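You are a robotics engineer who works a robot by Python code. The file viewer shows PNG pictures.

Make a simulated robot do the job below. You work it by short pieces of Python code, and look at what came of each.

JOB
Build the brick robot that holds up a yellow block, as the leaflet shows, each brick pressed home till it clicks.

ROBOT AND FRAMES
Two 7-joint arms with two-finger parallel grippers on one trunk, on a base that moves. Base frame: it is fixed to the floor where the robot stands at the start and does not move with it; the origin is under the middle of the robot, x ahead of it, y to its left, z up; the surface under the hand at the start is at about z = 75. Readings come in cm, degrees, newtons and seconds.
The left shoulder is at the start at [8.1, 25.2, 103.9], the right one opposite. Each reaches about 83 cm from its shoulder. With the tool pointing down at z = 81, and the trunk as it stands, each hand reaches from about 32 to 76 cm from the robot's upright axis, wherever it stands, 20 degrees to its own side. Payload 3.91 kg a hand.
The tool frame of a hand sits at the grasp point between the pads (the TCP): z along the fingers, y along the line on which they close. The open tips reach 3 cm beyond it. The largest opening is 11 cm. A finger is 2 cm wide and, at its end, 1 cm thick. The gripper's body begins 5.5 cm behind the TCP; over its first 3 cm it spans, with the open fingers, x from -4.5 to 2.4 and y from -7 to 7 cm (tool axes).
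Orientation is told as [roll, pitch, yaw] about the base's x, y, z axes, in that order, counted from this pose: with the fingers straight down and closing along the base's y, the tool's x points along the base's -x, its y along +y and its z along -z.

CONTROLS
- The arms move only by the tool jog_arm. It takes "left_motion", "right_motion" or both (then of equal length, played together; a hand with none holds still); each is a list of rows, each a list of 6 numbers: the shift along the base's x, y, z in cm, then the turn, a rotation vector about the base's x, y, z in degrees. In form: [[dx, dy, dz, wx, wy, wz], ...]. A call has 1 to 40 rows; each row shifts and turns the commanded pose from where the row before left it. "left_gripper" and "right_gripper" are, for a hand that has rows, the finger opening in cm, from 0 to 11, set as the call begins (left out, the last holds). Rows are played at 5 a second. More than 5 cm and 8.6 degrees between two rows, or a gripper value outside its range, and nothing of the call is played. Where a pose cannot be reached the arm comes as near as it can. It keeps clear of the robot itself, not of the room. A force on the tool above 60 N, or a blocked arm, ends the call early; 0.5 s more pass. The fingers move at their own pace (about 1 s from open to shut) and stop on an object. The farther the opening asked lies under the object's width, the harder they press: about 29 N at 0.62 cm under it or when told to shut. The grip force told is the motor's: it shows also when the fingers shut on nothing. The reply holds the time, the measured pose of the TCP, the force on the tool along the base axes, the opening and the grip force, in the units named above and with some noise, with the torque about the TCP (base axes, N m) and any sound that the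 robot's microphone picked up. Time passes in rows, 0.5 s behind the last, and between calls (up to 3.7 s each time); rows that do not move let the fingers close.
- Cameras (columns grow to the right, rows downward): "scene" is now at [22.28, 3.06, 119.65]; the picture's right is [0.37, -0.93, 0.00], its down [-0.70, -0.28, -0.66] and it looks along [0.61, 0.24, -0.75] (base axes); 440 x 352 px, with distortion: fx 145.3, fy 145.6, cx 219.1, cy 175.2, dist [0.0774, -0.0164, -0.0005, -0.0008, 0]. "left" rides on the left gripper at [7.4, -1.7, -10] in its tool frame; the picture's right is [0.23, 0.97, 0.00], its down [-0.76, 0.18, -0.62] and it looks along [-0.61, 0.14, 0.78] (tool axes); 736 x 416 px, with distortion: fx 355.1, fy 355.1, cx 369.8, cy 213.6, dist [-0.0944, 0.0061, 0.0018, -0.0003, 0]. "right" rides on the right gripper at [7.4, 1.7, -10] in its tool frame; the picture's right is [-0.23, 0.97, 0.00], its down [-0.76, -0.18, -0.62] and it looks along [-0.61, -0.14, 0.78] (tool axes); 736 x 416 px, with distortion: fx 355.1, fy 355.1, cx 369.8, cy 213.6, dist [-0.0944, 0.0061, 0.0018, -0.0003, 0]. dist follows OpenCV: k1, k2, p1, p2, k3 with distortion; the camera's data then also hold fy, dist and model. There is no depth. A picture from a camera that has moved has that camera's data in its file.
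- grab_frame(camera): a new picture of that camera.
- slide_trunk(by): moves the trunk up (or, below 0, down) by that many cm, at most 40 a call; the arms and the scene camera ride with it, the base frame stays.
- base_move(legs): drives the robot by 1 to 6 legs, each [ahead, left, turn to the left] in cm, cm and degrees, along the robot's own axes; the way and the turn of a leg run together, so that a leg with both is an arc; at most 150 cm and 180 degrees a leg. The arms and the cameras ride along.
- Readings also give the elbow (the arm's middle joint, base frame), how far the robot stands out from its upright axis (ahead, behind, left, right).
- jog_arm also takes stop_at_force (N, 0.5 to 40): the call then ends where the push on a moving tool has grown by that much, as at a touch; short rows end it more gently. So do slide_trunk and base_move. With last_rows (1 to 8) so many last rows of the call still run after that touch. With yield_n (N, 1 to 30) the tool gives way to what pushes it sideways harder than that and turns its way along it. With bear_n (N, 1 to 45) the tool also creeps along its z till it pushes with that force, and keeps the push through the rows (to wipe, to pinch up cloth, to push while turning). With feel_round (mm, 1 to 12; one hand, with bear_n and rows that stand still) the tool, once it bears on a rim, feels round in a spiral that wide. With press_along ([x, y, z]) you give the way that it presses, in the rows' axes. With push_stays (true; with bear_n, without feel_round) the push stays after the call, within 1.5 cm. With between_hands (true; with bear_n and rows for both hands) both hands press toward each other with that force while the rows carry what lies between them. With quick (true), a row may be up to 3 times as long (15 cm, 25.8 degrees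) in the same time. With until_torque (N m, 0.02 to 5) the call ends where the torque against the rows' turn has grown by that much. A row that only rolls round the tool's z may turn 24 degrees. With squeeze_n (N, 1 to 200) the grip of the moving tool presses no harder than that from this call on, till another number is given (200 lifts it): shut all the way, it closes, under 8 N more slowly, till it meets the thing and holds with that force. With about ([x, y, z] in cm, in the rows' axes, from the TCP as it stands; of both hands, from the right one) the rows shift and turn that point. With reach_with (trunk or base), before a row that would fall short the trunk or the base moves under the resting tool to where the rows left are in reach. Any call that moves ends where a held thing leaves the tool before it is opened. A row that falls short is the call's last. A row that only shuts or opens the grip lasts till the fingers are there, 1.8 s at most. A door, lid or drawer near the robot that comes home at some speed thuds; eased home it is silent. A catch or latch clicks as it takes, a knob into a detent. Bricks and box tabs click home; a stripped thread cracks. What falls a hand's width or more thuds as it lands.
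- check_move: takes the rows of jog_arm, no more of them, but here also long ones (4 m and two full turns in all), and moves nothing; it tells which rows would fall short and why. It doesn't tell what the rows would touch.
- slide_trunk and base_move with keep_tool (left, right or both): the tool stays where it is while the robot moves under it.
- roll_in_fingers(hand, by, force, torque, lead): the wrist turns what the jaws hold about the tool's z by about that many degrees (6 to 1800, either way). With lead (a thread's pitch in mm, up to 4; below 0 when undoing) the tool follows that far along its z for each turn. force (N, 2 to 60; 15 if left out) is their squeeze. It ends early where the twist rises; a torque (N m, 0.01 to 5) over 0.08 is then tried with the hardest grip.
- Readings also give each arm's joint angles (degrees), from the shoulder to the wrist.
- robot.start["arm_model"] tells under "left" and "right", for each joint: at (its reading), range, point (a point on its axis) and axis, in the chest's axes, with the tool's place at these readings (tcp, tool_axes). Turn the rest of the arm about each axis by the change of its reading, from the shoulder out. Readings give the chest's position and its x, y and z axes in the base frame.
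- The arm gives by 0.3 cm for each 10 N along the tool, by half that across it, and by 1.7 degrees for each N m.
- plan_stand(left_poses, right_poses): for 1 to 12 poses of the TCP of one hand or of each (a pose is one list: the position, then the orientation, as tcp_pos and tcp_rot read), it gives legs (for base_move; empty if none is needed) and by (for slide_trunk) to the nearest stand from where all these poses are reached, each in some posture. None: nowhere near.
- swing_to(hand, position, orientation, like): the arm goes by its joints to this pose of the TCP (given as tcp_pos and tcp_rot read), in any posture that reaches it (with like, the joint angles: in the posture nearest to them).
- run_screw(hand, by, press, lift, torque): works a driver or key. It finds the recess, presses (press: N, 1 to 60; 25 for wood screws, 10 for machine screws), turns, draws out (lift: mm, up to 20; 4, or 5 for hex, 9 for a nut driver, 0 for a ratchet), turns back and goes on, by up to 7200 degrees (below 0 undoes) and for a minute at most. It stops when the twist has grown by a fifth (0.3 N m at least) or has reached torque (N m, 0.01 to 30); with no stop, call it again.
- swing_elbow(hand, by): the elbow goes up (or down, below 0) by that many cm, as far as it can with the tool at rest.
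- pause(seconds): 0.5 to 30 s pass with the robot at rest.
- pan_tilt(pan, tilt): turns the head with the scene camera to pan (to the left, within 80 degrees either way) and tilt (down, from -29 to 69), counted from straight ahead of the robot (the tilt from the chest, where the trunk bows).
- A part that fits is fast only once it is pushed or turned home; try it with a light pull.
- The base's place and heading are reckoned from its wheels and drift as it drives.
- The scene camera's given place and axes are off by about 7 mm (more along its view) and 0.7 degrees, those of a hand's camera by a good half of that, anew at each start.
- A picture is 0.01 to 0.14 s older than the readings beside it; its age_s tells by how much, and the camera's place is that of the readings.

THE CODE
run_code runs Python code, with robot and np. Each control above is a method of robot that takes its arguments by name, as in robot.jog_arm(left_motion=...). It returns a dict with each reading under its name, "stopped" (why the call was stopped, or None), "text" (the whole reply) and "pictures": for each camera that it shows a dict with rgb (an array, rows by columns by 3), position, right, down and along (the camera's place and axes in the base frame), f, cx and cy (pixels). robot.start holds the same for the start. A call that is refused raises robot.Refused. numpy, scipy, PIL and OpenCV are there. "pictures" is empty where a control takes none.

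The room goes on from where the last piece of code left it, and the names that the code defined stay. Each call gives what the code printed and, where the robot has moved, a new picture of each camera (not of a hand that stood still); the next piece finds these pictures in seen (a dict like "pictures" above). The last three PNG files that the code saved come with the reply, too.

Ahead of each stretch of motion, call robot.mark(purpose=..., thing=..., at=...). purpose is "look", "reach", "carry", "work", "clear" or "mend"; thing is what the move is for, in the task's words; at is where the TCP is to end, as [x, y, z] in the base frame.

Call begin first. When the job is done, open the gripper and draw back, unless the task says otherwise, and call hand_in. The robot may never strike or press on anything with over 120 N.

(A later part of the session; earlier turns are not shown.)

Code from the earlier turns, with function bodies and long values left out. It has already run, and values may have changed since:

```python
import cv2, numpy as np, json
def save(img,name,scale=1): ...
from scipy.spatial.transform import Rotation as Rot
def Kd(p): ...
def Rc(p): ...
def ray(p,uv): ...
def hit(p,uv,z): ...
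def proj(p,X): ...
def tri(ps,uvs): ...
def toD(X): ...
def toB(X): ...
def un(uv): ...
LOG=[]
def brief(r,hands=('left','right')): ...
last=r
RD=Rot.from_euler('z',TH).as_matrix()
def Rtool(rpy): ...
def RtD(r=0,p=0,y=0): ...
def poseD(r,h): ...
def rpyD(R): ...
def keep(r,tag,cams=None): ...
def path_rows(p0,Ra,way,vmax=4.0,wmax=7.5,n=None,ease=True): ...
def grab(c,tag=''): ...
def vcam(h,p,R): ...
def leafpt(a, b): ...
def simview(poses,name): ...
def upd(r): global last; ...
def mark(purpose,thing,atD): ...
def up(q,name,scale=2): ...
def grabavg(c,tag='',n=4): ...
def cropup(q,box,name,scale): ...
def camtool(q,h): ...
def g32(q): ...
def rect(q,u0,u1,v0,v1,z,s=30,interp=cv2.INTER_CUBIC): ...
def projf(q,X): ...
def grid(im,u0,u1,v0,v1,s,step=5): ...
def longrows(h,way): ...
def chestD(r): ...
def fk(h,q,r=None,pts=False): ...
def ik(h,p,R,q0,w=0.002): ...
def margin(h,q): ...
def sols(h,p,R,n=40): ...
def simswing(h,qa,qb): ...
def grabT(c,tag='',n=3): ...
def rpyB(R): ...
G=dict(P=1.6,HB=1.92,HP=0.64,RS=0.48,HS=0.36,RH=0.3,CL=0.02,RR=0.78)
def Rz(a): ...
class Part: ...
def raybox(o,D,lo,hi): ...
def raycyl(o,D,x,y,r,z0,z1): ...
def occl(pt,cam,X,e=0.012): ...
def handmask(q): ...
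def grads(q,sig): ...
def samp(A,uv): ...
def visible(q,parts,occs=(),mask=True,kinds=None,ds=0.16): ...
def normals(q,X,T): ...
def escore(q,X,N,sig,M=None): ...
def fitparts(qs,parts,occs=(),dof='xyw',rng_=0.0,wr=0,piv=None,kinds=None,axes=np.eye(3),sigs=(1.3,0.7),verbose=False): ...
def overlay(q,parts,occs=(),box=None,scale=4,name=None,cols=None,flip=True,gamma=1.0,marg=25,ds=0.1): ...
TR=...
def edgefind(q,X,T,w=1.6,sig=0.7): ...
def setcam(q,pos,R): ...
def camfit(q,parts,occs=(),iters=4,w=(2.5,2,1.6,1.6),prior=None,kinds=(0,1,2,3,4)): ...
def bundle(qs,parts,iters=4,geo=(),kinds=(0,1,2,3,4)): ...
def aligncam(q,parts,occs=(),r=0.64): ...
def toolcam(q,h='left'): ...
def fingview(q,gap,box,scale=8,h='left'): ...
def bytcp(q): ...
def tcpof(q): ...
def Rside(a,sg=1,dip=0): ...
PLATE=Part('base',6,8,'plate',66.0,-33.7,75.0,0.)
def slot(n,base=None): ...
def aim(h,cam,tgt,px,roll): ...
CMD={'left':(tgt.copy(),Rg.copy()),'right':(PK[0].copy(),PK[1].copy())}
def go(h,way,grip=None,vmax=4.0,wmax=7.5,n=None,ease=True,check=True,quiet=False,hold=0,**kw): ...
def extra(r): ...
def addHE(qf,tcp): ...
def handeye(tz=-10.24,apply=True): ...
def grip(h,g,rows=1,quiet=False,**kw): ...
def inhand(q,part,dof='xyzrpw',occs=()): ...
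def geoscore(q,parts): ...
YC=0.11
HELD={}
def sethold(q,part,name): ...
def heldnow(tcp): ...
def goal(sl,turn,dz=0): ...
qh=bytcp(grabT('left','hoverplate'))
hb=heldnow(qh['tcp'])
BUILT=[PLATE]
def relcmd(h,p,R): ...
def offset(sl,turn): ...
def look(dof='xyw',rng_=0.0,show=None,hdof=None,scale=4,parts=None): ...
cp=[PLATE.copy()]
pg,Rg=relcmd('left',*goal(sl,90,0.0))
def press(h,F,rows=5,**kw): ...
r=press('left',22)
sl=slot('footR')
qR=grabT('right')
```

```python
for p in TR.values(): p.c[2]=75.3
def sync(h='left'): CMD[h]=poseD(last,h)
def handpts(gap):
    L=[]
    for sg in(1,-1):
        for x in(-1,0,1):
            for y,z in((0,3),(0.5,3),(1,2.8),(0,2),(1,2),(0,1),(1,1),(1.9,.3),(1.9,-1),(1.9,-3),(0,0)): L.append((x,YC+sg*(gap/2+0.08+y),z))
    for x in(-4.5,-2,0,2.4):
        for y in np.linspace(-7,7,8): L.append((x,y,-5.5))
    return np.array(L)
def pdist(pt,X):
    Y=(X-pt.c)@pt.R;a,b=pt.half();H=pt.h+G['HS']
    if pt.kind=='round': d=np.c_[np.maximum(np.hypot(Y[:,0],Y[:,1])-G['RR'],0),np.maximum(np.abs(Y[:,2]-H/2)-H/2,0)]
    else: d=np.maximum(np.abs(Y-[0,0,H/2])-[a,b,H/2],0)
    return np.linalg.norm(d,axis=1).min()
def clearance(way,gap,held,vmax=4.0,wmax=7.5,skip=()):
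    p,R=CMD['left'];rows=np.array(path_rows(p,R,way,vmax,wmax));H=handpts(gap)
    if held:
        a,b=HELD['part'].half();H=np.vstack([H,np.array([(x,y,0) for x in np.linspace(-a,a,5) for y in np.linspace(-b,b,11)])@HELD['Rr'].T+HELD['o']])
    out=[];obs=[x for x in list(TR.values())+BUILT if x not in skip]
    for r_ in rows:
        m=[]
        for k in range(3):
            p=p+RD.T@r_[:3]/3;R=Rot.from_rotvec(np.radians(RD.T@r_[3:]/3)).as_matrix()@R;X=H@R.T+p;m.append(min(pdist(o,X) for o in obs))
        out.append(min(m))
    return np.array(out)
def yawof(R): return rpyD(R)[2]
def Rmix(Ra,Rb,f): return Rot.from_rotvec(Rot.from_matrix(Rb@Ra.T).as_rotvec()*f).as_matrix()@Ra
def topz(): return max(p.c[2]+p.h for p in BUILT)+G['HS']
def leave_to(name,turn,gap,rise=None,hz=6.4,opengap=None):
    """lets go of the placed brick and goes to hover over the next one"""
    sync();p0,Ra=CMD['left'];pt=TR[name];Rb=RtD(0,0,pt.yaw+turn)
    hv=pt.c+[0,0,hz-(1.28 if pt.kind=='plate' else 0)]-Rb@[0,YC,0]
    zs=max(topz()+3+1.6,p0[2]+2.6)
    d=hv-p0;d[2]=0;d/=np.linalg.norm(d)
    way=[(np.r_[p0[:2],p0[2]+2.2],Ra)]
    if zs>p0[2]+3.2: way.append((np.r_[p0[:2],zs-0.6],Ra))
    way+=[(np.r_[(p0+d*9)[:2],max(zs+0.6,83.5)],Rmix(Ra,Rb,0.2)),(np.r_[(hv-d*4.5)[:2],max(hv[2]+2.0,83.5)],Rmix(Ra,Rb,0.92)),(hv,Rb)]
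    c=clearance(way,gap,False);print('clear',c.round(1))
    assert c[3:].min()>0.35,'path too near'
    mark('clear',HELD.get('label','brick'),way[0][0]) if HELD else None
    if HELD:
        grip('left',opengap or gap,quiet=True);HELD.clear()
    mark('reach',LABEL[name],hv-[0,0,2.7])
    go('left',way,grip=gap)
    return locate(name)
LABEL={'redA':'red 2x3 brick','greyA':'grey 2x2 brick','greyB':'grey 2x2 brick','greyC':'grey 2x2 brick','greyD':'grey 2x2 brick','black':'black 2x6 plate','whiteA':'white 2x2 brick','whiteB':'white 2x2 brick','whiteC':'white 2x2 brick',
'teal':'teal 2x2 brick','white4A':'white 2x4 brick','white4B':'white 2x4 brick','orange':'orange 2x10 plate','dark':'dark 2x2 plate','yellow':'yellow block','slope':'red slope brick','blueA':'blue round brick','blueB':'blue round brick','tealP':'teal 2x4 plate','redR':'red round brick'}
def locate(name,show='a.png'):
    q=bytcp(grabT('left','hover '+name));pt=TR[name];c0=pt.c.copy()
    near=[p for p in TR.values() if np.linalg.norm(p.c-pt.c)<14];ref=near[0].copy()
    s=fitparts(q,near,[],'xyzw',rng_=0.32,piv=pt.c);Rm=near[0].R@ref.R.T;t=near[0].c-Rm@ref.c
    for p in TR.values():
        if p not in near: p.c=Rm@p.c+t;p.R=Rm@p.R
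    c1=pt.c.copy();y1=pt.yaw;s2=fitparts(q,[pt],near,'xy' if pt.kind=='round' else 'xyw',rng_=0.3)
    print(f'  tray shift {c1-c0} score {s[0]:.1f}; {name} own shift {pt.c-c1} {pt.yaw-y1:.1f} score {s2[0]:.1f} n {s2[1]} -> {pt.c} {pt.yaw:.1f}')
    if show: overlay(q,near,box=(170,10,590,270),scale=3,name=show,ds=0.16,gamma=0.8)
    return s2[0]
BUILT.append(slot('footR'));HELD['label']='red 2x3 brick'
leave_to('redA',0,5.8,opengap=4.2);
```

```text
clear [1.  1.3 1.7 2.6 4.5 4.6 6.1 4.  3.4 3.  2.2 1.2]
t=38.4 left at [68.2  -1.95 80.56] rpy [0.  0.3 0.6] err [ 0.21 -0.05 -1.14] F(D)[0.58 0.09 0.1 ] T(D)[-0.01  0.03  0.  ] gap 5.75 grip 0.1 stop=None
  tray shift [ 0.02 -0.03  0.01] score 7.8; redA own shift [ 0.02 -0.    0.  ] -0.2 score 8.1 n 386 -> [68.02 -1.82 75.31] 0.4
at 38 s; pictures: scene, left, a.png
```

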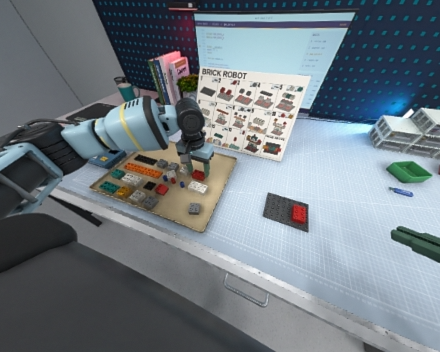

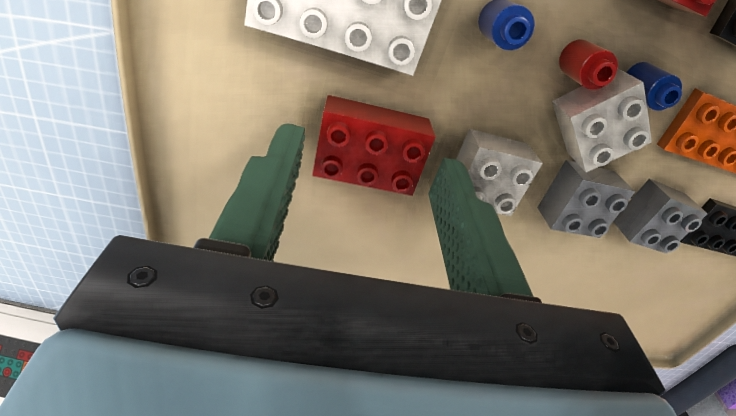

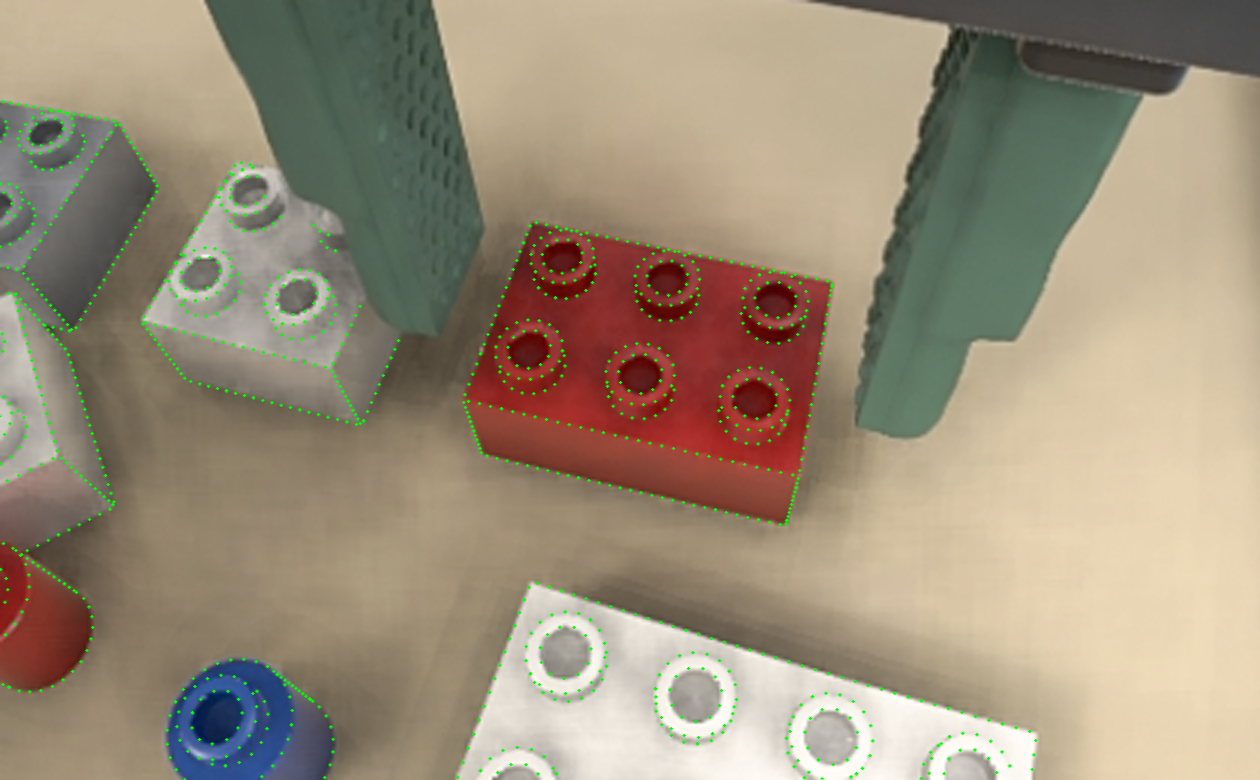

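```python
for r in LOG[-4:]:
    print(r['time'],poseD(r,'left')[0],r['left_ft_force'],r.get('left_mean force'),r['left_finger_gap'],r['stopped'])
print(LOG[-2]['text'])
qR=grabT('right');save(np.ascontiguousarray(qR['rgb'][0:130,380:600][::-1,::-1]),'b.png',6)
```

```text
32.8 [ 64.67 -37.29  79.63] [0.1, -0.3, 0.0] None 3.04 stopped in row 5 (left hand): the force on the tool changed by as much as was asked; the commanded pose now lies on the row's line, as far along as the tool got
33.9 [ 64.63 -37.16  79.39] [-2.3, 0.8, 20.5] [-2.01, 0.5, 14.25] 3.04 None
35.4 [ 64.83 -37.34  79.33] [0.5, 0.8, 0.4] [-0.05, 0.0, 0.18] 4.25 None
38.4 [68.2  -1.95 80.56] [0.5, 0.3, 0.1] None 5.75 None
time: 35.4
left_tcp_pos: [74.1, -10.33, 79.33]
left_tcp_rot: [-0.1, -0.6, 22.2]
left_ft_force: [0.5, 0.8, 0.4]
left_mean force: [-0.05, 0.0, 0.18]
left_torque: [0.01, 0.0, -0.01]
left_finger_gap: 4.25
left_grip_force: 0.1
left_joint angles: [111.1, -7.0, -82.0, 70.3, 74.3, -94.3, 75.8]
left_elbow: [53.93, 12.74, 96.88]
right_tcp_pos: [74.45, -26.63, 89.09]
right_tcp_rot: [-16.4, -52.5, 82.2]
right_ft_force: [-0.4, 0.7, 0.2]
right_mean force: [0.14, 0.1, -0.4]
right_torque: [0.05, 0.01, 0.02]
right_finger_gap: 0.48
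right_grip_force: 0.1
right_joint angles: [110.2, 88.7, -84.0, 140.6, -114.6, 33.1, -169.2]
right_elbow: [56.29, -68.98, 102.81]
left joints allow a turn about the tool's z of: [250.0, -100.0]
trunk travel left (down, up): [-29.5, 21.9]
robot x, y, heading: [23.15, -18.94, 22.3]
stands out: [55.1, 31.6, 31.3, 65.2]
chest position: [29.08, -16.89, 104.57]
chest axes: [[0.7692, 0.3133, -0.5569], [-0.3772, 0.9261, 0.0], [0.5158, 0.2101, 0.8306]]
head pan, tilt: [21.5, 48.8]
at 38 s; pictures: b.png
```

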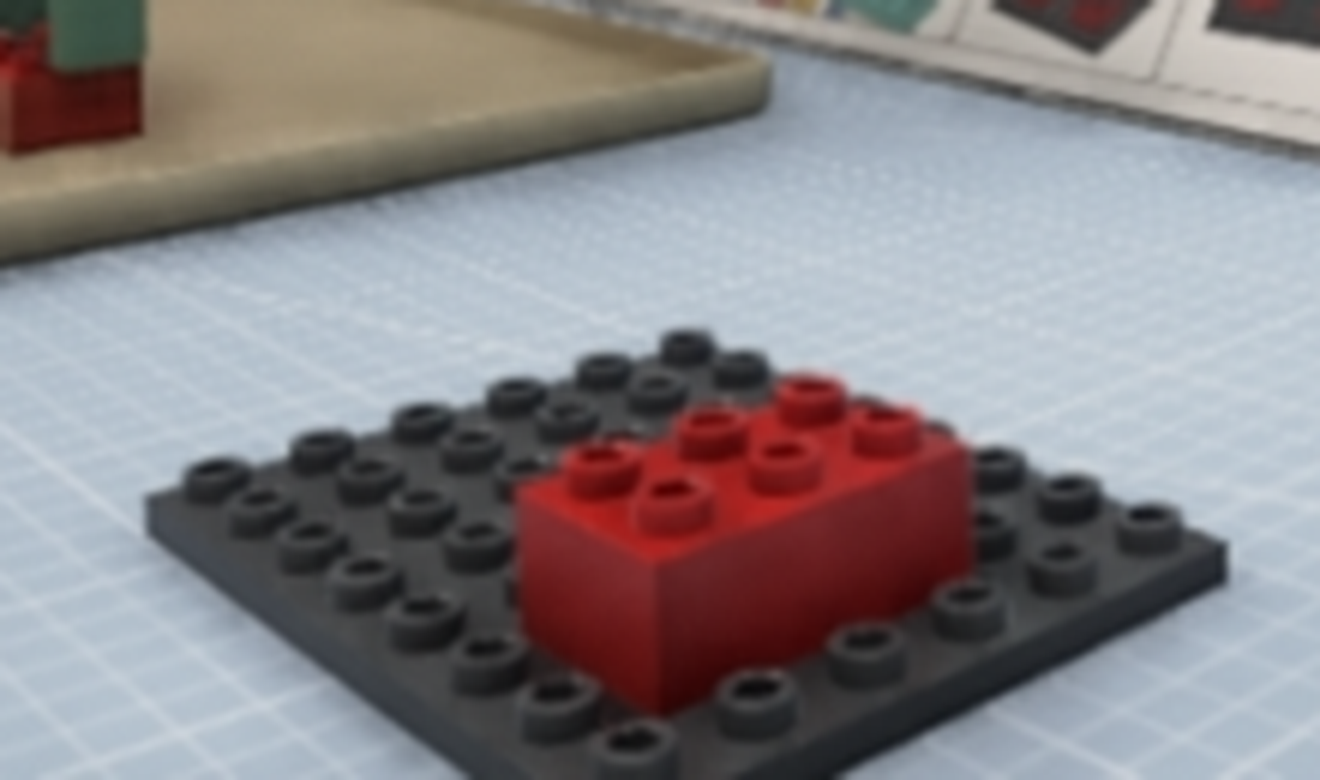

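```python
print(last['text'])
r=upd(robot.pause(seconds=0.5));print(poseD(r,'left')[0],r['chest position'],r['left_joint angles'])
```

```text
time: 38.4
left_tcp_pos: [63.96, 23.74, 80.56]
left_tcp_rot: [0.0, 0.3, 22.6]
left_ft_force: [0.5, 0.3, 0.1]
left_torque: [-0.02, 0.02, 0.0]
left_finger_gap: 5.75
left_grip_force: 0.1
left_joint angles: [107.8, 45.0, -74.6, 98.8, 79.6, -95.8, 52.3]
left_elbow: [35.76, 36.26, 97.02]
right_tcp_pos: [74.45, -26.65, 89.07]
right_tcp_rot: [-16.4, -52.5, 82.2]
right_ft_force: [0.2, 0.1, 0.7]
right_torque: [-0.01, -0.02, -0.01]
right_finger_gap: 0.48
right_grip_force: 0.1
right_joint angles: [110.2, 88.7, -84.1, 140.6, -114.7, 33.0, -169.1]
right_elbow: [56.29, -68.98, 102.81]
left joints allow a turn about the tool's z of: [220.0, -120.0]
trunk travel left (down, up): [-29.6, 21.9]
robot x, y, heading: [23.15, -18.95, 22.3]
stands out: [59.4, 31.6, 54.1, 65.2]
chest position: [29.08, -16.91, 104.61]
chest axes: [[0.7694, 0.3134, -0.5566], [-0.3772, 0.9261, 0.0001], [0.5155, 0.2099, 0.8308]]
head pan, tilt: [21.5, 48.8]
[68.19 -1.97 80.57] [29.08, -16.9, 104.61] [107.8, 45.0, -74.7, 98.8, 79.6, -95.8, 52.4]
at 39 s; pictures: scene
```

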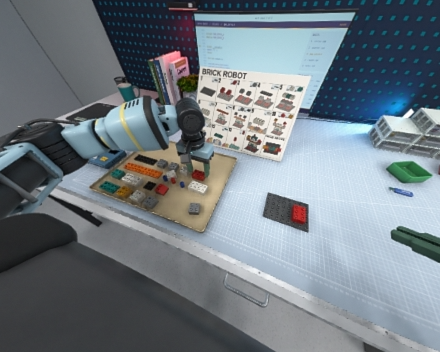

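```python
def take(name,turn,depth=0.75,dx=0.0,show='a.png',gapexp=None):
    sync();pt=TR[name];Rg=RtD(0,0,pt.yaw+turn);tg=pt.c+[0,0,3+depth]-Rg@[dx,YC,0]
    mark('reach',LABEL[name],tg)
    p0=CMD['left'][0];way=[(tg,Rg)]
    if np.linalg.norm((tg-p0)[:2])>0.25 and p0[2]-tg[2]>2: way=[(np.r_[tg[:2],p0[2]-0.8],Rg)]+way
    r=go('left',way,vmax=0.55,ease=False,stop_at_force=7)
    if r['stopped']: raise RuntimeError('touched on the way down')
    grip('left',0)
    q=bytcp(grabT('left','gripped '+name));x=pt.copy();p,R=q['tcp']
    x.c=x.c+R[:,1]*(YC-(R.T@(x.c-p))[1])
    fitparts(q,[x],[],'xy' if x.kind=='round' else 'xyw',rng_=0.24)
    near=[o for o in TR.values() if o is not pt and np.linalg.norm(o.c-pt.c)<12]
    z0=x.c[2];s=fitparts(q,[x],near,'xyz' if x.kind=='round' else 'xyzw')
    o=R.T@(x.c-p);Rr=R.T@x.R
    HELD.update(part=x,o=o,Rr=Rr,name=name,label=LABEL[name]);del TR[name]
    print('  held',name,'o',o,'dz fit',round(x.c[2]-z0,2),'rel',Rot.from_matrix(Rr@np.diag([-1,1,-1.])).as_euler('zyx',degrees=True),'score',round(s[0],1))
    if show: overlay(q,[x],near,name=show,marg=40,scale=4,gamma=0.8)
def carry(sn,turn,dz=1.5,show='b.png',zextra=0):
    sync();p0,Ra=CMD['left'];sl=slot(sn);hv,Rb=goal(sl,turn,dz)
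    hang=HELD['o'][2];d=hv-p0;d[2]=0;L=np.linalg.norm(d);d/=L
    zs=max(topz()+hang+1.3+zextra,hv[2]+1.0,83.3)
    z1=max(83.6,min(zs,83.6+0.45*(zs-83.6)))
    way=[(p0+[0,0,3.0],Ra),(np.r_[(p0+d*min(7,L*0.22))[:2],z1],Rmix(Ra,Rb,0.15)),(np.r_[(hv-d*min(16,L*0.5))[:2],zs+0.4],Rmix(Ra,Rb,0.7)),(np.r_[(hv-d*2.0)[:2],zs],Rb)]
    if zs-hv[2]>2.2: way.append((np.r_[hv[:2],zs-1.2],Rb))
    way.append((hv,Rb))
    c=clearance(way,last['left_finger_gap'],True);print('clear',c.round(1));assert c[2:].min()>0.5,'path too near'
    mark('carry',HELD['label'],goal(sl,turn)[0])
    go('left',way)
    return measure(sn,turn,rng_=0.48,show=show)
def measure(sn,turn,rng_=0.0,show=None):
    q=look('xyzw',rng_=rng_,hdof='xy' if HELD['part'].kind=='round' else 'xyw',show=show,scale=3)
    x=q['heldfit'];p,R=q['tcp'];o=R.T@(x.c-p)
    if np.linalg.norm(o-HELD['o'])>0.08: print('  !! held part moved',o-HELD['o'])
    HELD['o']=(o+HELD['o'])/2;HELD['Rr']=Rmix(HELD['Rr'],R.T@x.R,0.5)
    return offset(slot(sn),turn)
take('redA',0)
carry('footL',-90);
```

```text
t=40.0 left at [68.11 -1.95 79.07] rpy [-0.1 -0.3  0.6] err [ 0.09 -0.02  0.01] F(D)[0.11 0.28 0.6 ] T(D)[-0.02 -0.    0.  ] gap 5.75 grip 0.1 stop=None
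t=40.9 left grip-> gap 4.67 force 28.5 at [68.1  -1.93 79.06] rpy [-0.1 -0.2  0.5] F(D)[-0.84 -1.28 -0.6 ] stop=None
  held redA o [0.05 0.12 3.79] dz fit -0.03 rel [-0.07  0.2  -0.1 ] score 7.9
clear [1.  1.8 2.5 2.7 2.9 3.2 3.6 4.2 4.8 5.7 6.8 7.4 5.1 3.7 3.5 2.9 1.1]
t=44.8 left at [ 64.44 -30.64  81.05] rpy [  0.1  -0.3 -90. ] err [-0.15  0.04  0.15] F(D)[0.48 0.13 0.9 ] T(D)[ 0.03 -0.    0.01] gap 4.67 grip 29.6 stop=None
  model [ 65.87 -33.98  75.01] 0.23 moved [ 0.35 -0.14  0.04] -0.02 score 8.94 1005
  held moved (tool) [-0. -0. -0.] [-0. -0. -0.] 9.91
  brick - slot: [-0.48  0.17  1.61] turn [-0.1  -0.2  -0.17]
at 45 s; pictures: scene, left, a.png, b.png
```

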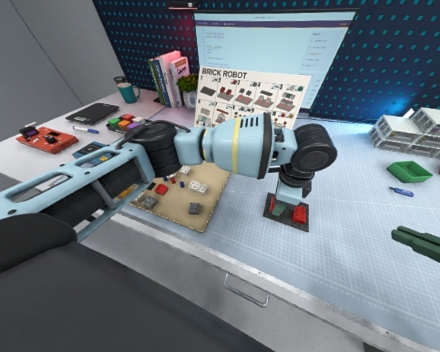

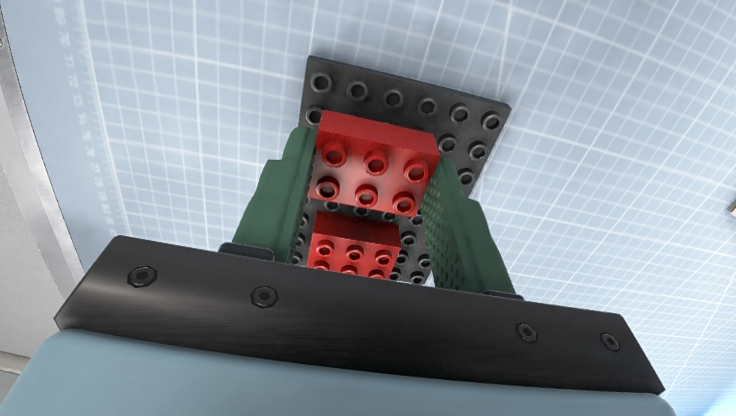

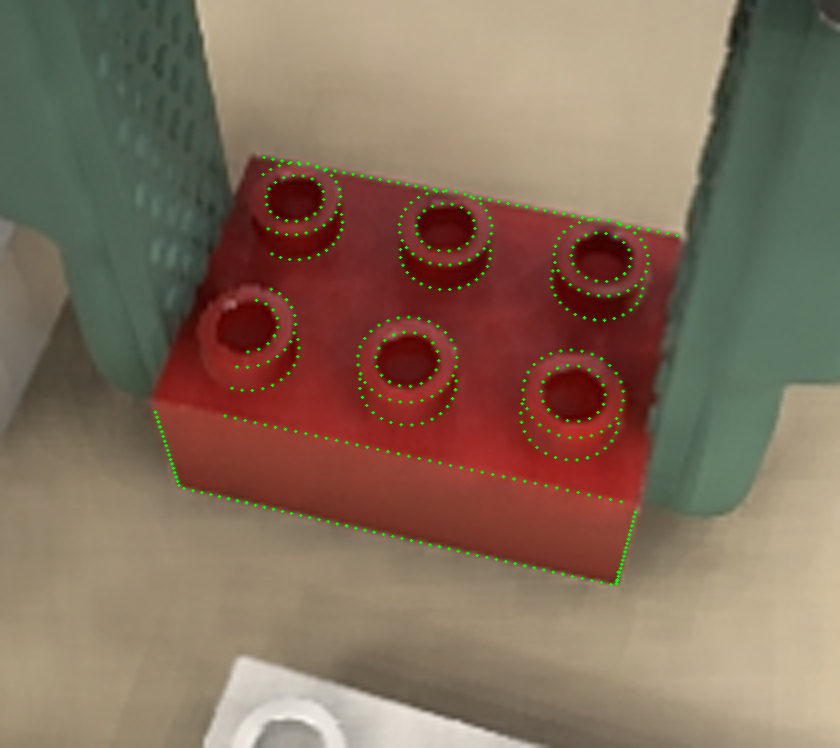

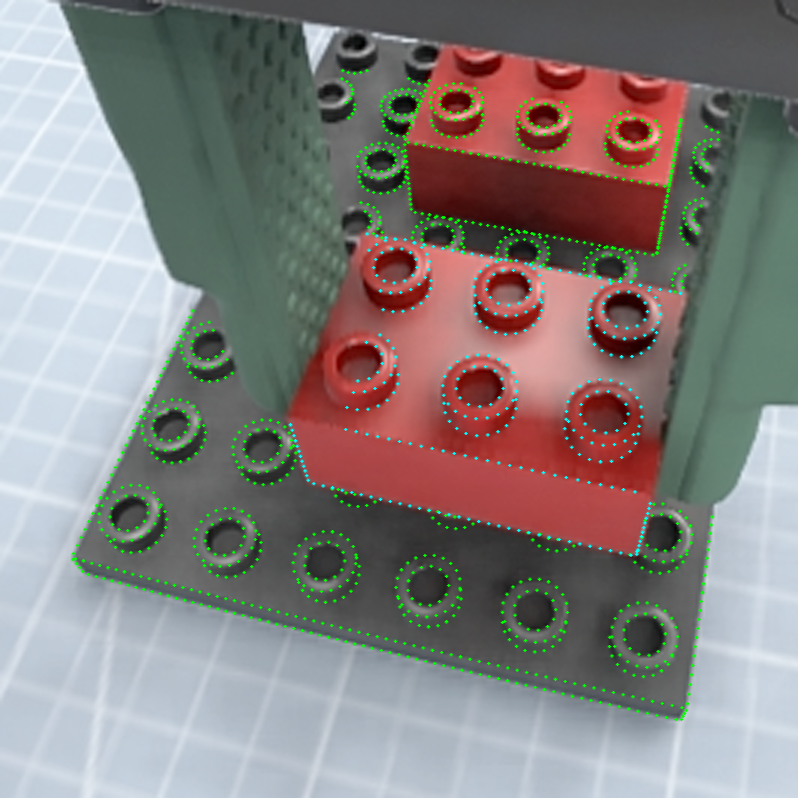

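```python
def seat(sn,turn,F=22,rows=5,tol=0.11,bias=(0,0),show='a.png',**kw):
    for k in range(3):
        sync();pg,Rg=goal(slot(sn),turn,0.56);pg=pg+[bias[0],bias[1],0];p0=CMD['left'][0]
        way=[(pg,Rg)]
        if p0[2]-pg[2]>0.5: way=[(np.r_[pg[:2],p0[2]-0.45*(p0[2]-pg[2])],Rg)]+way
        r=go('left',way,n=max(1,min(5,int(np.ceil(np.linalg.norm(pg-p0)/0.45)))),ease=False,stop_at_force=6,check=False)
        d,a=measure(sn,turn)
        if r['stopped']: raise RuntimeError('touched early')
        if np.hypot(d[0]-bias[0],d[1]-bias[1])<tol and (abs(a[2])<0.8 or HELD['part'].kind=='round'): break
    else: raise RuntimeError('not aligned')
    mark('work',HELD['label']+' (press home)',goal(slot(sn),turn)[0])
    r=press('left',F,rows,**kw);HELD['F']=F
    d,a=measure(sn,turn,show=show)
    return r,d
def rview(name='b.png',box=(380,0,620,215),scale=5):
    qR=grabT('right');x0,y0,x1,y1=box;save(np.ascontiguousarray(qR['rgb'][y0:y1,x0:x1][::-1,::-1]),name,scale);return qR
r,d=seat('footL',-90);rview();
```

```text
t=45.8 left at [ 64.83 -30.91  79.78] rpy [  0.   -0.3 -90. ] err [-0.11 -0.08 -0.22] F(D)[ 0.09 -0.04  0.5 ] T(D)[ 0.    0.01 -0.01] gap 4.67 grip 28.8 stop=None
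  model [ 65.87 -34.13  74.91] 0.22 moved [-0.   -0.14 -0.11] -0.01 score 8.81 819
  held moved (tool) [ 0. -0. -0.] [0.   0.   0.04] 9.26
  brick - slot: [-0.1   0.05  0.45] turn [-0.1  -0.1  -0.14]
t=46.4 left at [ 64.95 -30.9   79.99] rpy [ -0.2   0.3 -89.4] err [0.01 0.06 0.1 ] F(D)[ 0.37  0.93 -0.2 ] T(D)[ 0.   -0.02  0.  ] gap 4.67 grip 29.2 stop=None
  model [ 65.83 -34.03  74.89] 0.27 moved [-0.04  0.1  -0.01] 0.05 score 9.14 865
  held moved (tool) [-0. -0.  0.] [ 0.    0.   -0.03] 9.57
  brick - slot: [0.05 0.   0.67] turn [0.5 0.1 0.4]
t=47.6 press 22: moved [ 0.05  0.04 -0.76] at [ 65.   -30.86  79.23] rpy [ -0.1   0.1 -89.6] F(D)[-0.58  2.82 21.1 ] mean [-1.34, 1.04, 11.84] T(D)[0.01 0.2  0.01] gap 4.67 stop=None
  >> heard: click
  model [ 65.93 -33.95  74.87] 0.52 moved [ 0.1   0.08 -0.02] 0.25 score 8.82 793
  held moved (tool) [-0. -0. -0.] [-0.  0.  0.] 9.12
  brick - slot: [ 0.02 -0.04 -0.07] turn [ 0.3   0.   -0.05]
at 48 s; pictures: scene, left, a.png, b.png
```

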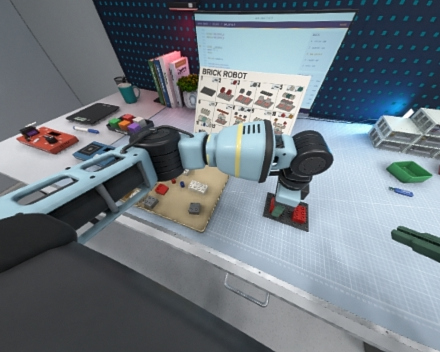

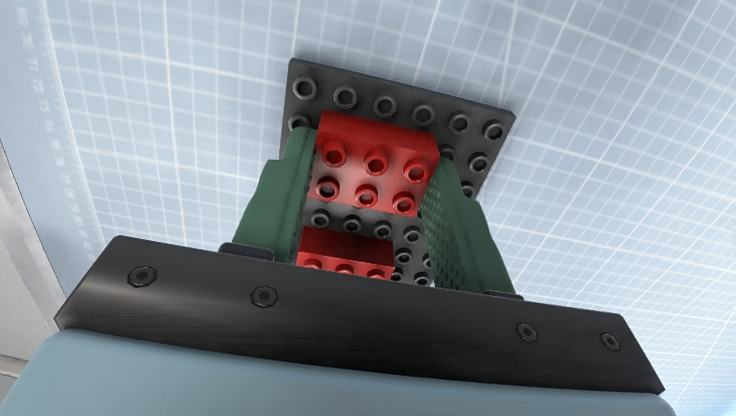

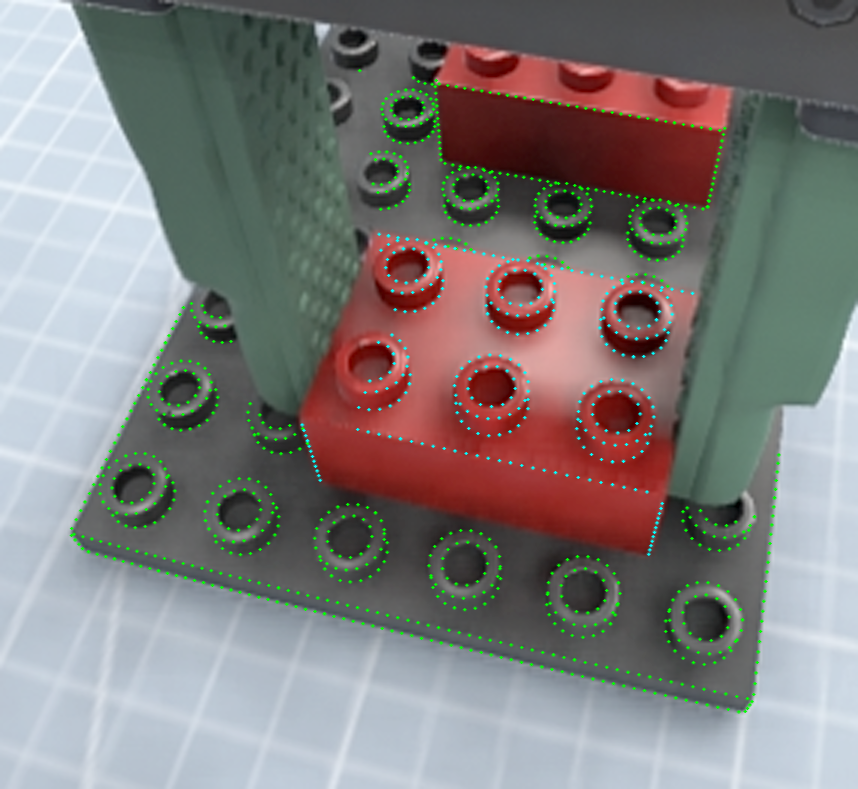

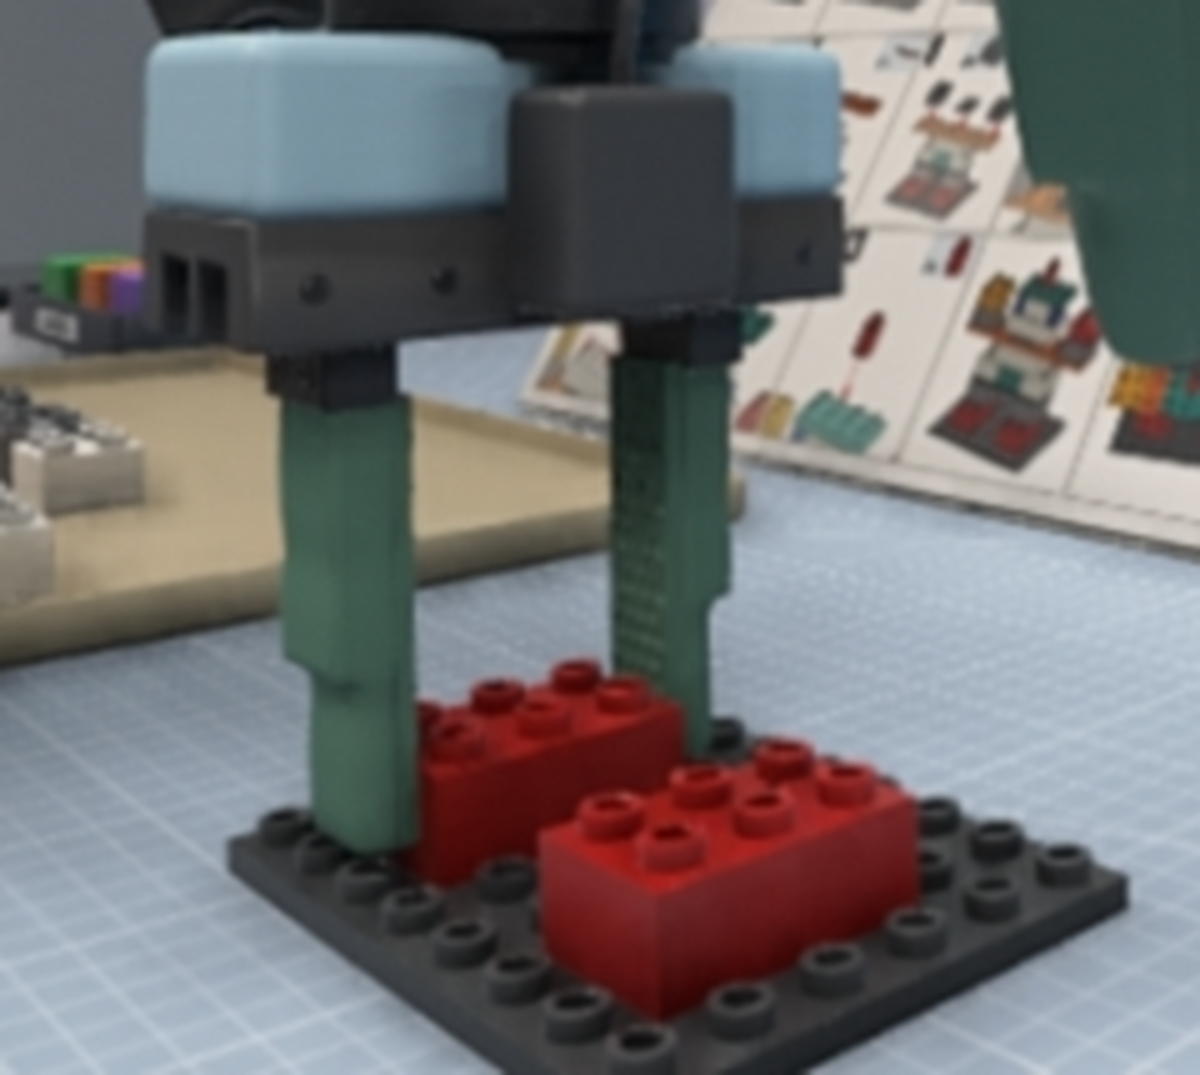

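```python
def leave_to(name,turn,gap,hz=6.5,opengap=None,show='a.png'):
    sync();p0,Ra=CMD['left'];pt=TR[name];Rb=RtD(0,0,pt.yaw+turn)
    hv=pt.c+[0,0,hz-(1.28 if pt.kind=='plate' else 0)]-Rb@[0,YC,0]
    zs=max(topz()+3+1.8,p0[2]+2.8)
    d=hv-p0;d[2]=0;L=np.linalg.norm(d);d/=L
    way=[(np.r_[p0[:2],p0[2]+2.4],Ra)]
    if zs>p0[2]+3.6: way.append((np.r_[p0[:2],zs-0.6],Ra))
    way+=[(np.r_[(p0+d*min(10,L*.35))[:2],max(zs+0.6,83.8)],Rmix(Ra,Rb,0.2)),(np.r_[(hv-d*4.5)[:2],max(hv[2]+2.0,83.6)],Rmix(Ra,Rb,0.92)),(hv,Rb)]
    c=clearance(way,gap,False);print('clear',c.round(1))
    assert c[3:].min()>0.35,'path too near'
    if HELD:
        mark('clear',HELD.get('label','brick'),way[0][0])
        grip('left',opengap or gap,quiet=True)
        CMD['left']=(p0-[0,0,DEEP*HELD.get('F',0)],Ra);HELD.clear()
    mark('reach',LABEL[name],hv-[0,0,2.7])
    go('left',way,grip=gap)
    return locate(name,show)
DEEP=0.045
BUILT.append(slot('footL'))
leave_to('greyD',-90,4.5,opengap=5.6);
```

```text
clear [0.  1.1 2.1 4.7 7.9 6.2 3.8 2.4 1.4]
t=51.9 left at [54.73 -7.09 82.06] rpy [  0.   -0.4 -72.5] err [ 0.04 -0.07  0.25] F(D)[ 0.73 -2.45  8.1 ] T(D)[-0.12  0.04  0.03] gap 4.71 grip 8.0 stop=None
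  tray shift [ 0.03 -0.    0.03] score 6.8; greyD own shift [-0.33 -0.13  0.  ] -1.1 score 2.5 n 306 -> [54.49 -7.12 75.34] 16.6
at 52 s; pictures: scene, left, a.png
```

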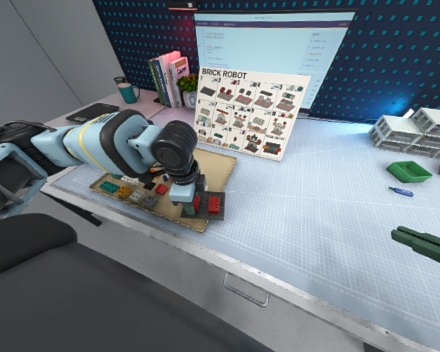

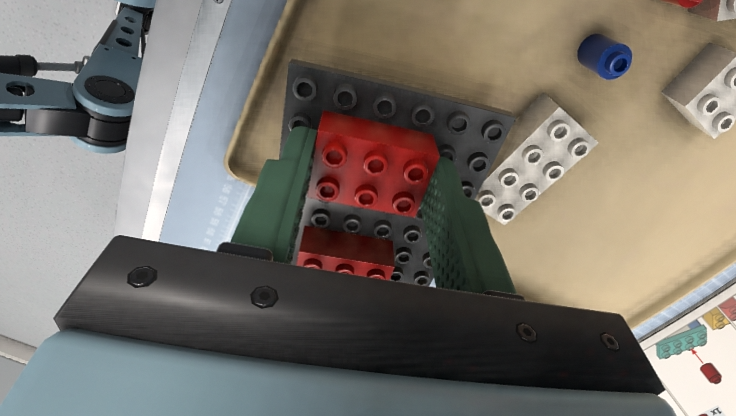

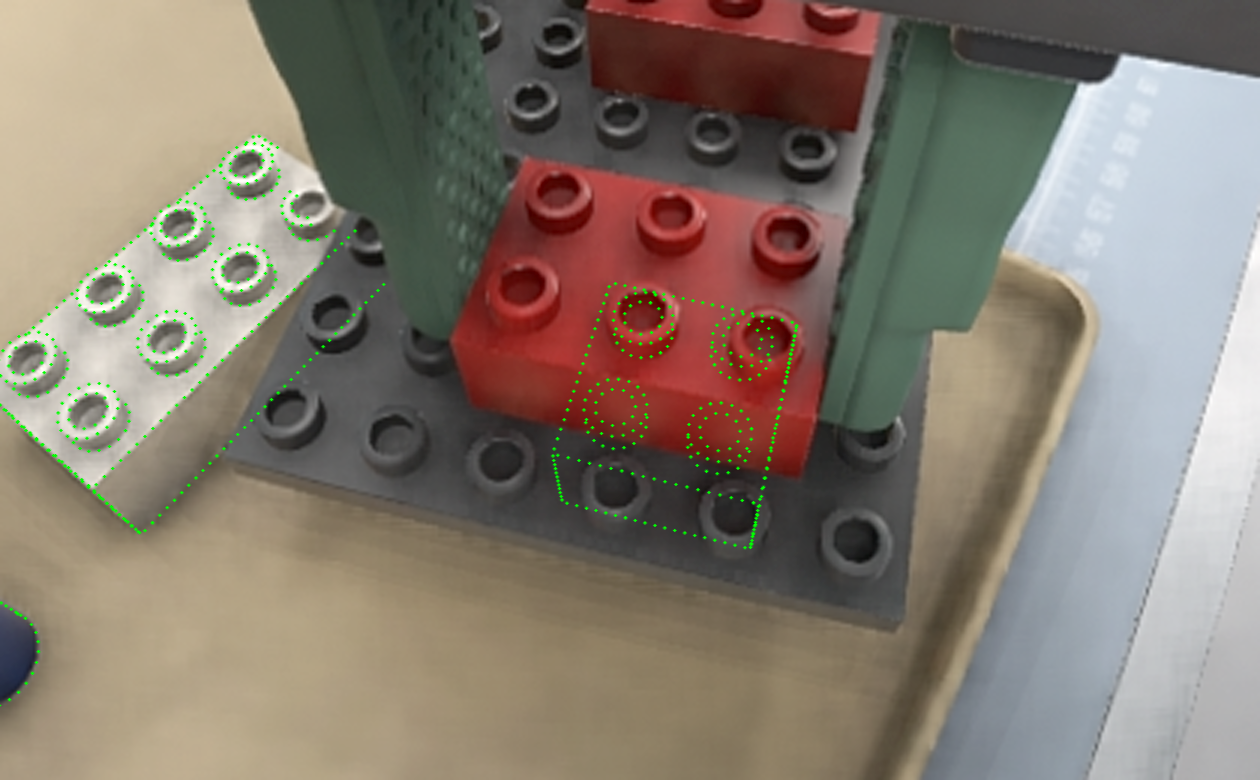

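```python
mark('mend','base plate with the feet',[65.0,-30.9,79.25])
grip('left',0)
sync();p0,Ra=CMD['left'];Rb=RtD(0,0,-90)
go('left',[(p0+[0,0,2.2],Ra),(p0+[3,-7,2.8],Rmix(Ra,Rb,.3)),([64.6,-29.6,81.8],Rb),([65.0,-30.9,80.2],Rb)],vmax=3.0)
r=go('left',[([65.0,-30.9,78.9],Rb)],n=4,ease=False,stop_at_force=4)
HELD.clear();q=look('xyzw',rng_=0.5,show='a.png');rview();
```

```text
t=52.5 left grip-> gap 4.67 force 28.4 at [54.75 -7.09 82.06] rpy [ -0.3  -0.1 -72.7] F(D)[-0.21 -1.86  9.7 ] stop=None
t=55.4 left at [ 64.84 -30.84  79.87] rpy [  0.3   0.2 -90.1] err [-0.16  0.06 -0.33] F(D)[-0.41  0.06 -0.9 ] T(D)[0.02 0.01 0.05] gap 4.67 grip 27.5 stop=None
t=56.7 left at [ 64.84 -30.83  79.3 ] rpy [  0.3   0.  -90.1] err [0. 0. 0.] F(D)[-0.13 -0.06  0.  ] T(D)[-0.1   0.08 -0.03] gap 4.67 grip 27.6 stop=stopped in row 4 (left hand): the force on the tool changed by as much as was asked; the commanded pose now lies on the row's line, as far along as the tool got
  >> stopped in row 4 (left hand): the force on the tool changed by as much as was asked; the commanded pose now lies on the row's line, as far along as the tool got
  model [ 65.77 -33.99  74.9 ] 0.06 moved [-0.16 -0.04  0.03] -0.47 score 9.03 1103
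at 57 s; pictures: scene, left, a.png, b.png
```

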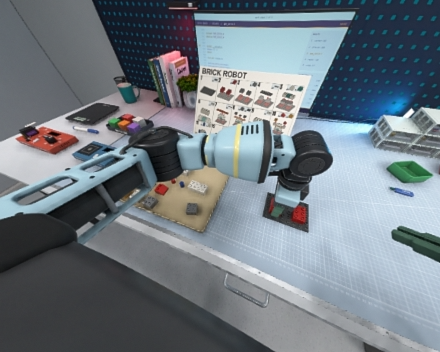

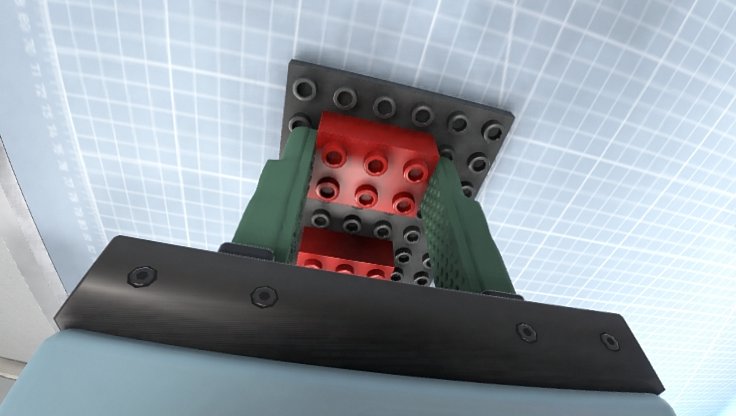

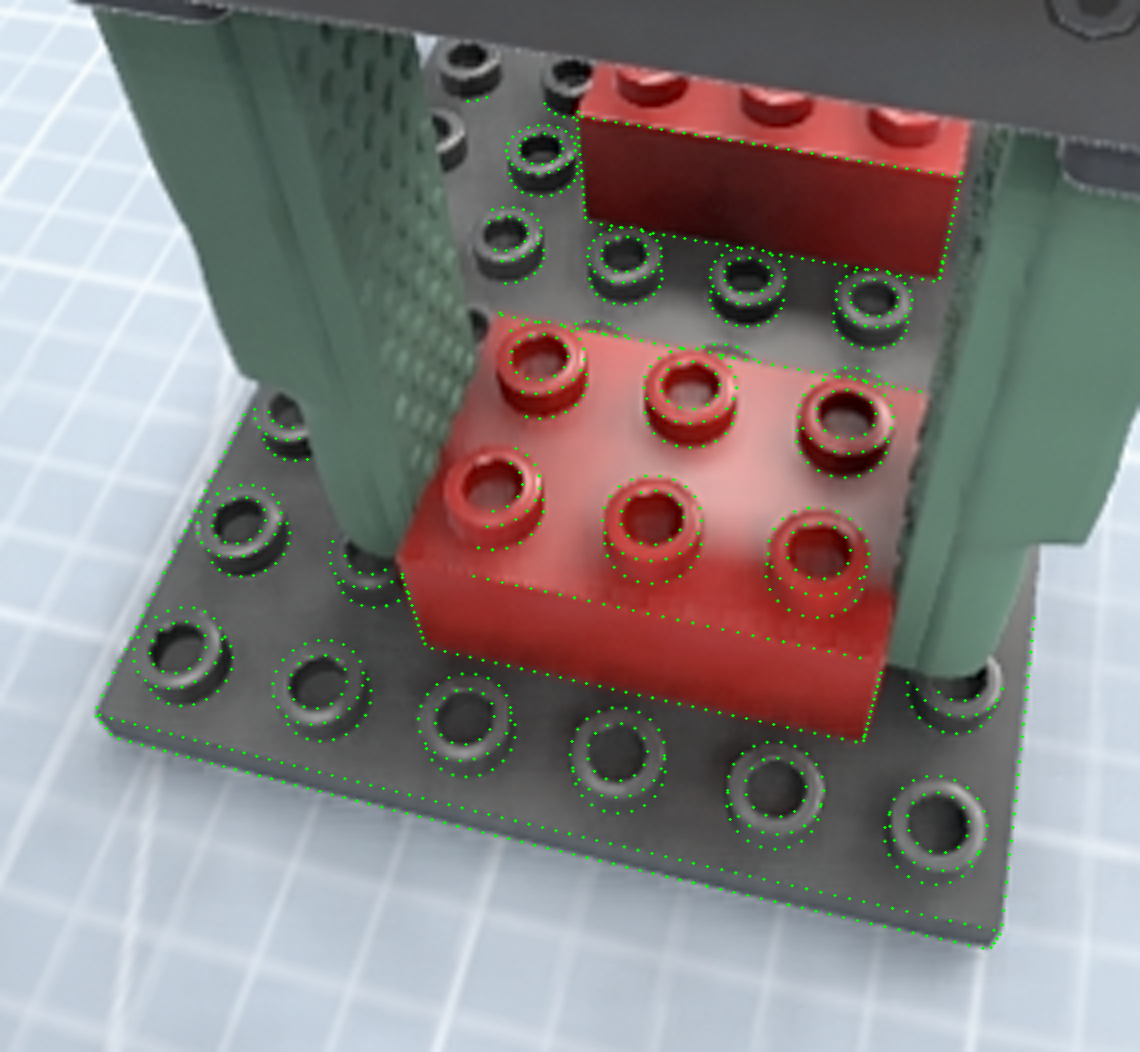

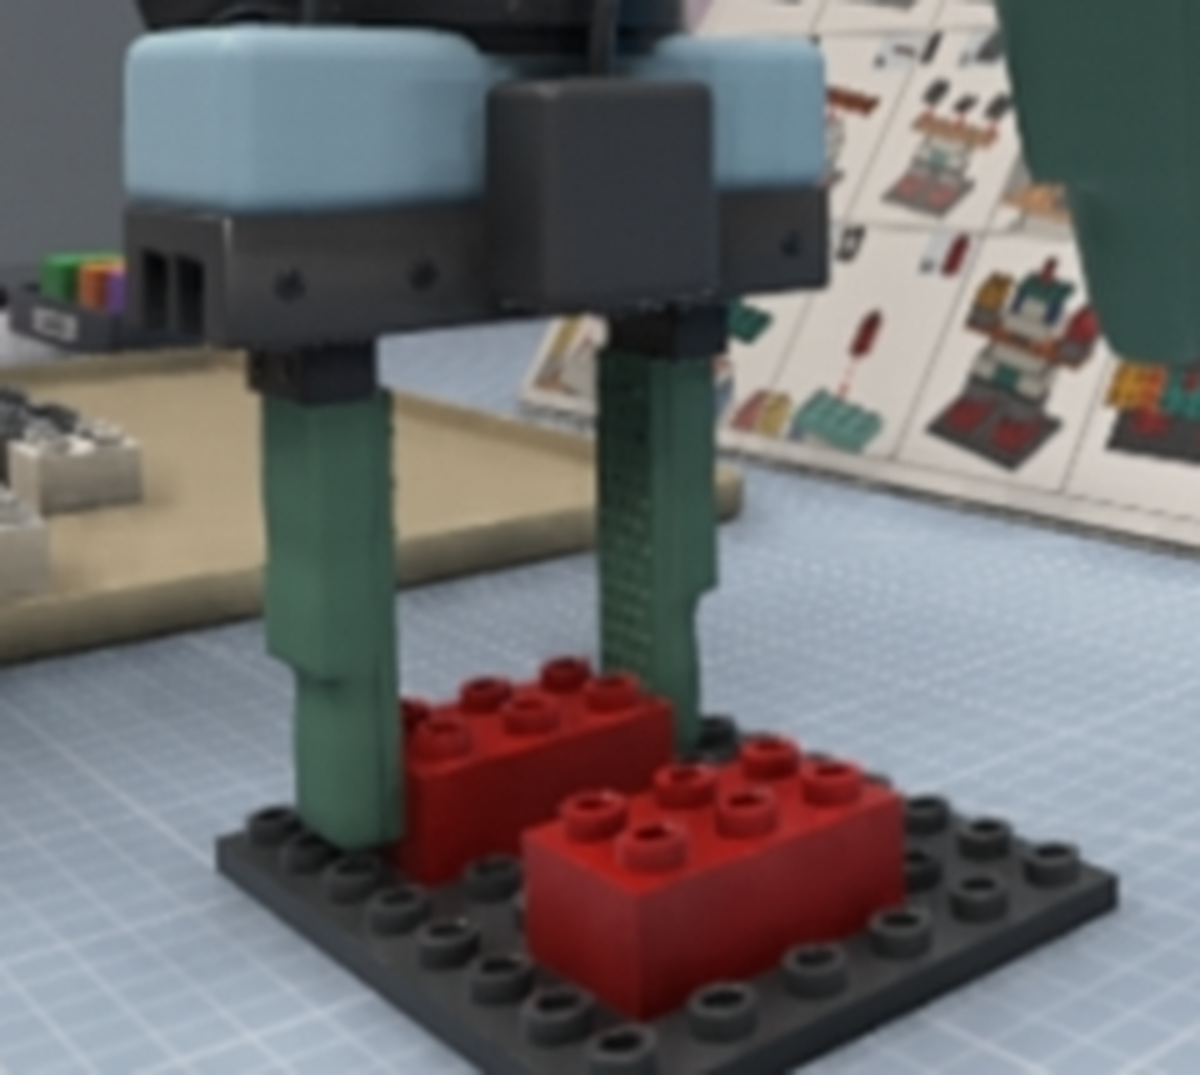

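```python
DEEP=0.05
def go(h,way,grip=None,vmax=4.0,wmax=7.5,n=None,ease=True,check=True,quiet=False,hold=0,pre=0,**kw):
    p0,Ra=CMD[h]
    rows=[[0.]*6]*pre+path_rows(p0,Ra,way,vmax,wmax,n,ease)+[[0.]*6]*hold
    if check:
        t=robot.check_move(**{h+'_motion':rows})['text']
        if 'every row is in reach' not in t:
            print('CHECK:',t); raise RuntimeError('not in reach')
    a={h+'_motion':rows}
    if grip is not None: a[h+'_gripper']=grip
    r=upd(robot.jog_arm(**a,**kw))
    Re=Ra
    for w in way: Re=Re if w[1] is None else w[1]
    CMD[h]=(np.array(way[-1][0],float),Re)
    if r['stopped']: CMD[h]=poseD(r,h)
    if not quiet:
        p,R=poseD(r,h);print(f"t={r['time']} {h} at {p} rpy {rpyD(R)} err {p-CMD[h][0]} F(D){toD(r[h+'_ft_force'])[0]} gap {r[h+'_finger_gap']} grip {r[h+'_grip_force']} elbow z {r[h+'_elbow'][2]}")
    extra(r)
    return r
def leave_to(name,turn,gap,hz=6.5,opengap=None,show='a.png',off=(0,0)):
    sync();p0,Ra=CMD['left'];pt=TR[name];Rb=RtD(0,0,pt.yaw+turn)
    w=last['left_finger_gap'] if last['left_grip_force']>3 else None
    hv=pt.c+[0,0,hz-(1.28 if pt.kind=='plate' else 0)]-Rb@[off[0],YC+off[1],0]
    deep=DEEP*HELD.get('F',0);label=HELD.get('label','brick');HELD.clear()
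    zs=max(topz()+3+1.8,p0[2]+2.8)
    d=hv-p0;d[2]=0;L=np.linalg.norm(d);d/=L
    way=[(np.r_[p0[:2],p0[2]+2.6],Ra)]
    if zs>p0[2]+3.8: way.append((np.r_[p0[:2],zs-0.6],Ra))
    rest=[(np.r_[(p0+d*min(10,L*.35))[:2],max(zs+0.6,83.8)],Rmix(Ra,Rb,0.2)),(np.r_[(hv-d*4.5)[:2],max(hv[2]+2.0,83.6)],Rmix(Ra,Rb,0.92)),(hv,Rb)]
    og=opengap or (gap if (w is None or w+1.0<=gap<=w+3.0) else w+1.2)
    if w is not None: assert og>=w+0.7
    if og==gap:
        c=clearance(way+rest,gap,False);print('clear',c.round(1));assert c.min()>0.25,'path too near'
        mark('reach',LABEL[name],hv-[0,0,2.7])
        if w is not None:
            mark('clear',label,way[0][0]);grip('left',gap,quiet=True);assert last['left_grip_force']<2
            mark('reach',LABEL[name],hv-[0,0,2.7])
        CMD['left']=(p0-[0,0,deep],Ra);go('left',way+rest,grip=gap)
    else:
        c=clearance(way,og,False,vmax=1.5);print('clear',c.round(1));assert c.min()>0.2,'path too near'
        mark('clear',label,way[-1][0]);CMD['left']=(p0-[0,0,deep],Ra)
        go('left',way,grip=og,vmax=2.0,pre=2 if w is not None else 0);assert last['left_grip_force']<2
        sync();c=clearance(rest,gap,False);print('clear',c.round(1));assert c.min()>0.25,'path too near'
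        mark('reach',LABEL[name],hv-[0,0,2.7]);go('left',rest,grip=gap)
    return locate(name,show)
TR['greyD'].c[:2]=[54.82,-6.99];TR['greyD'].R=Rz(17.6)
HELD.update(label='base plate with the feet')
leave_to('greyD',-90,4.5);
```

```text
clear [0.6 0.6 0.8]
t=58.6 left at [ 65.04 -30.79  82.03] rpy [  0.3   0.  -90.1] err [0.2  0.04 0.13] F(D)[ 0.07 -0.35 -1.1 ] gap 5.86 grip 0.0 elbow z 98.13
clear [1.3 2.1 4.4 7.3 6.6 4.  2.5 1.4]
t=60.7 left at [54.66 -7.17 81.82] rpy [ -0.1   0.1 -72.3] err [-0.06 -0.14 -0.02] F(D)[ 0.15 -0.17 -0.3 ] gap 4.46 grip 0.1 elbow z 96.83
  tray shift [ 0.07 -0.12  0.03] score 6.7; greyD own shift [-0.37  0.65  0.  ] 0.9 score 5.4 n 305 -> [54.52 -6.46 75.37] 18.4
at 61 s; pictures: scene, left, a.png
```

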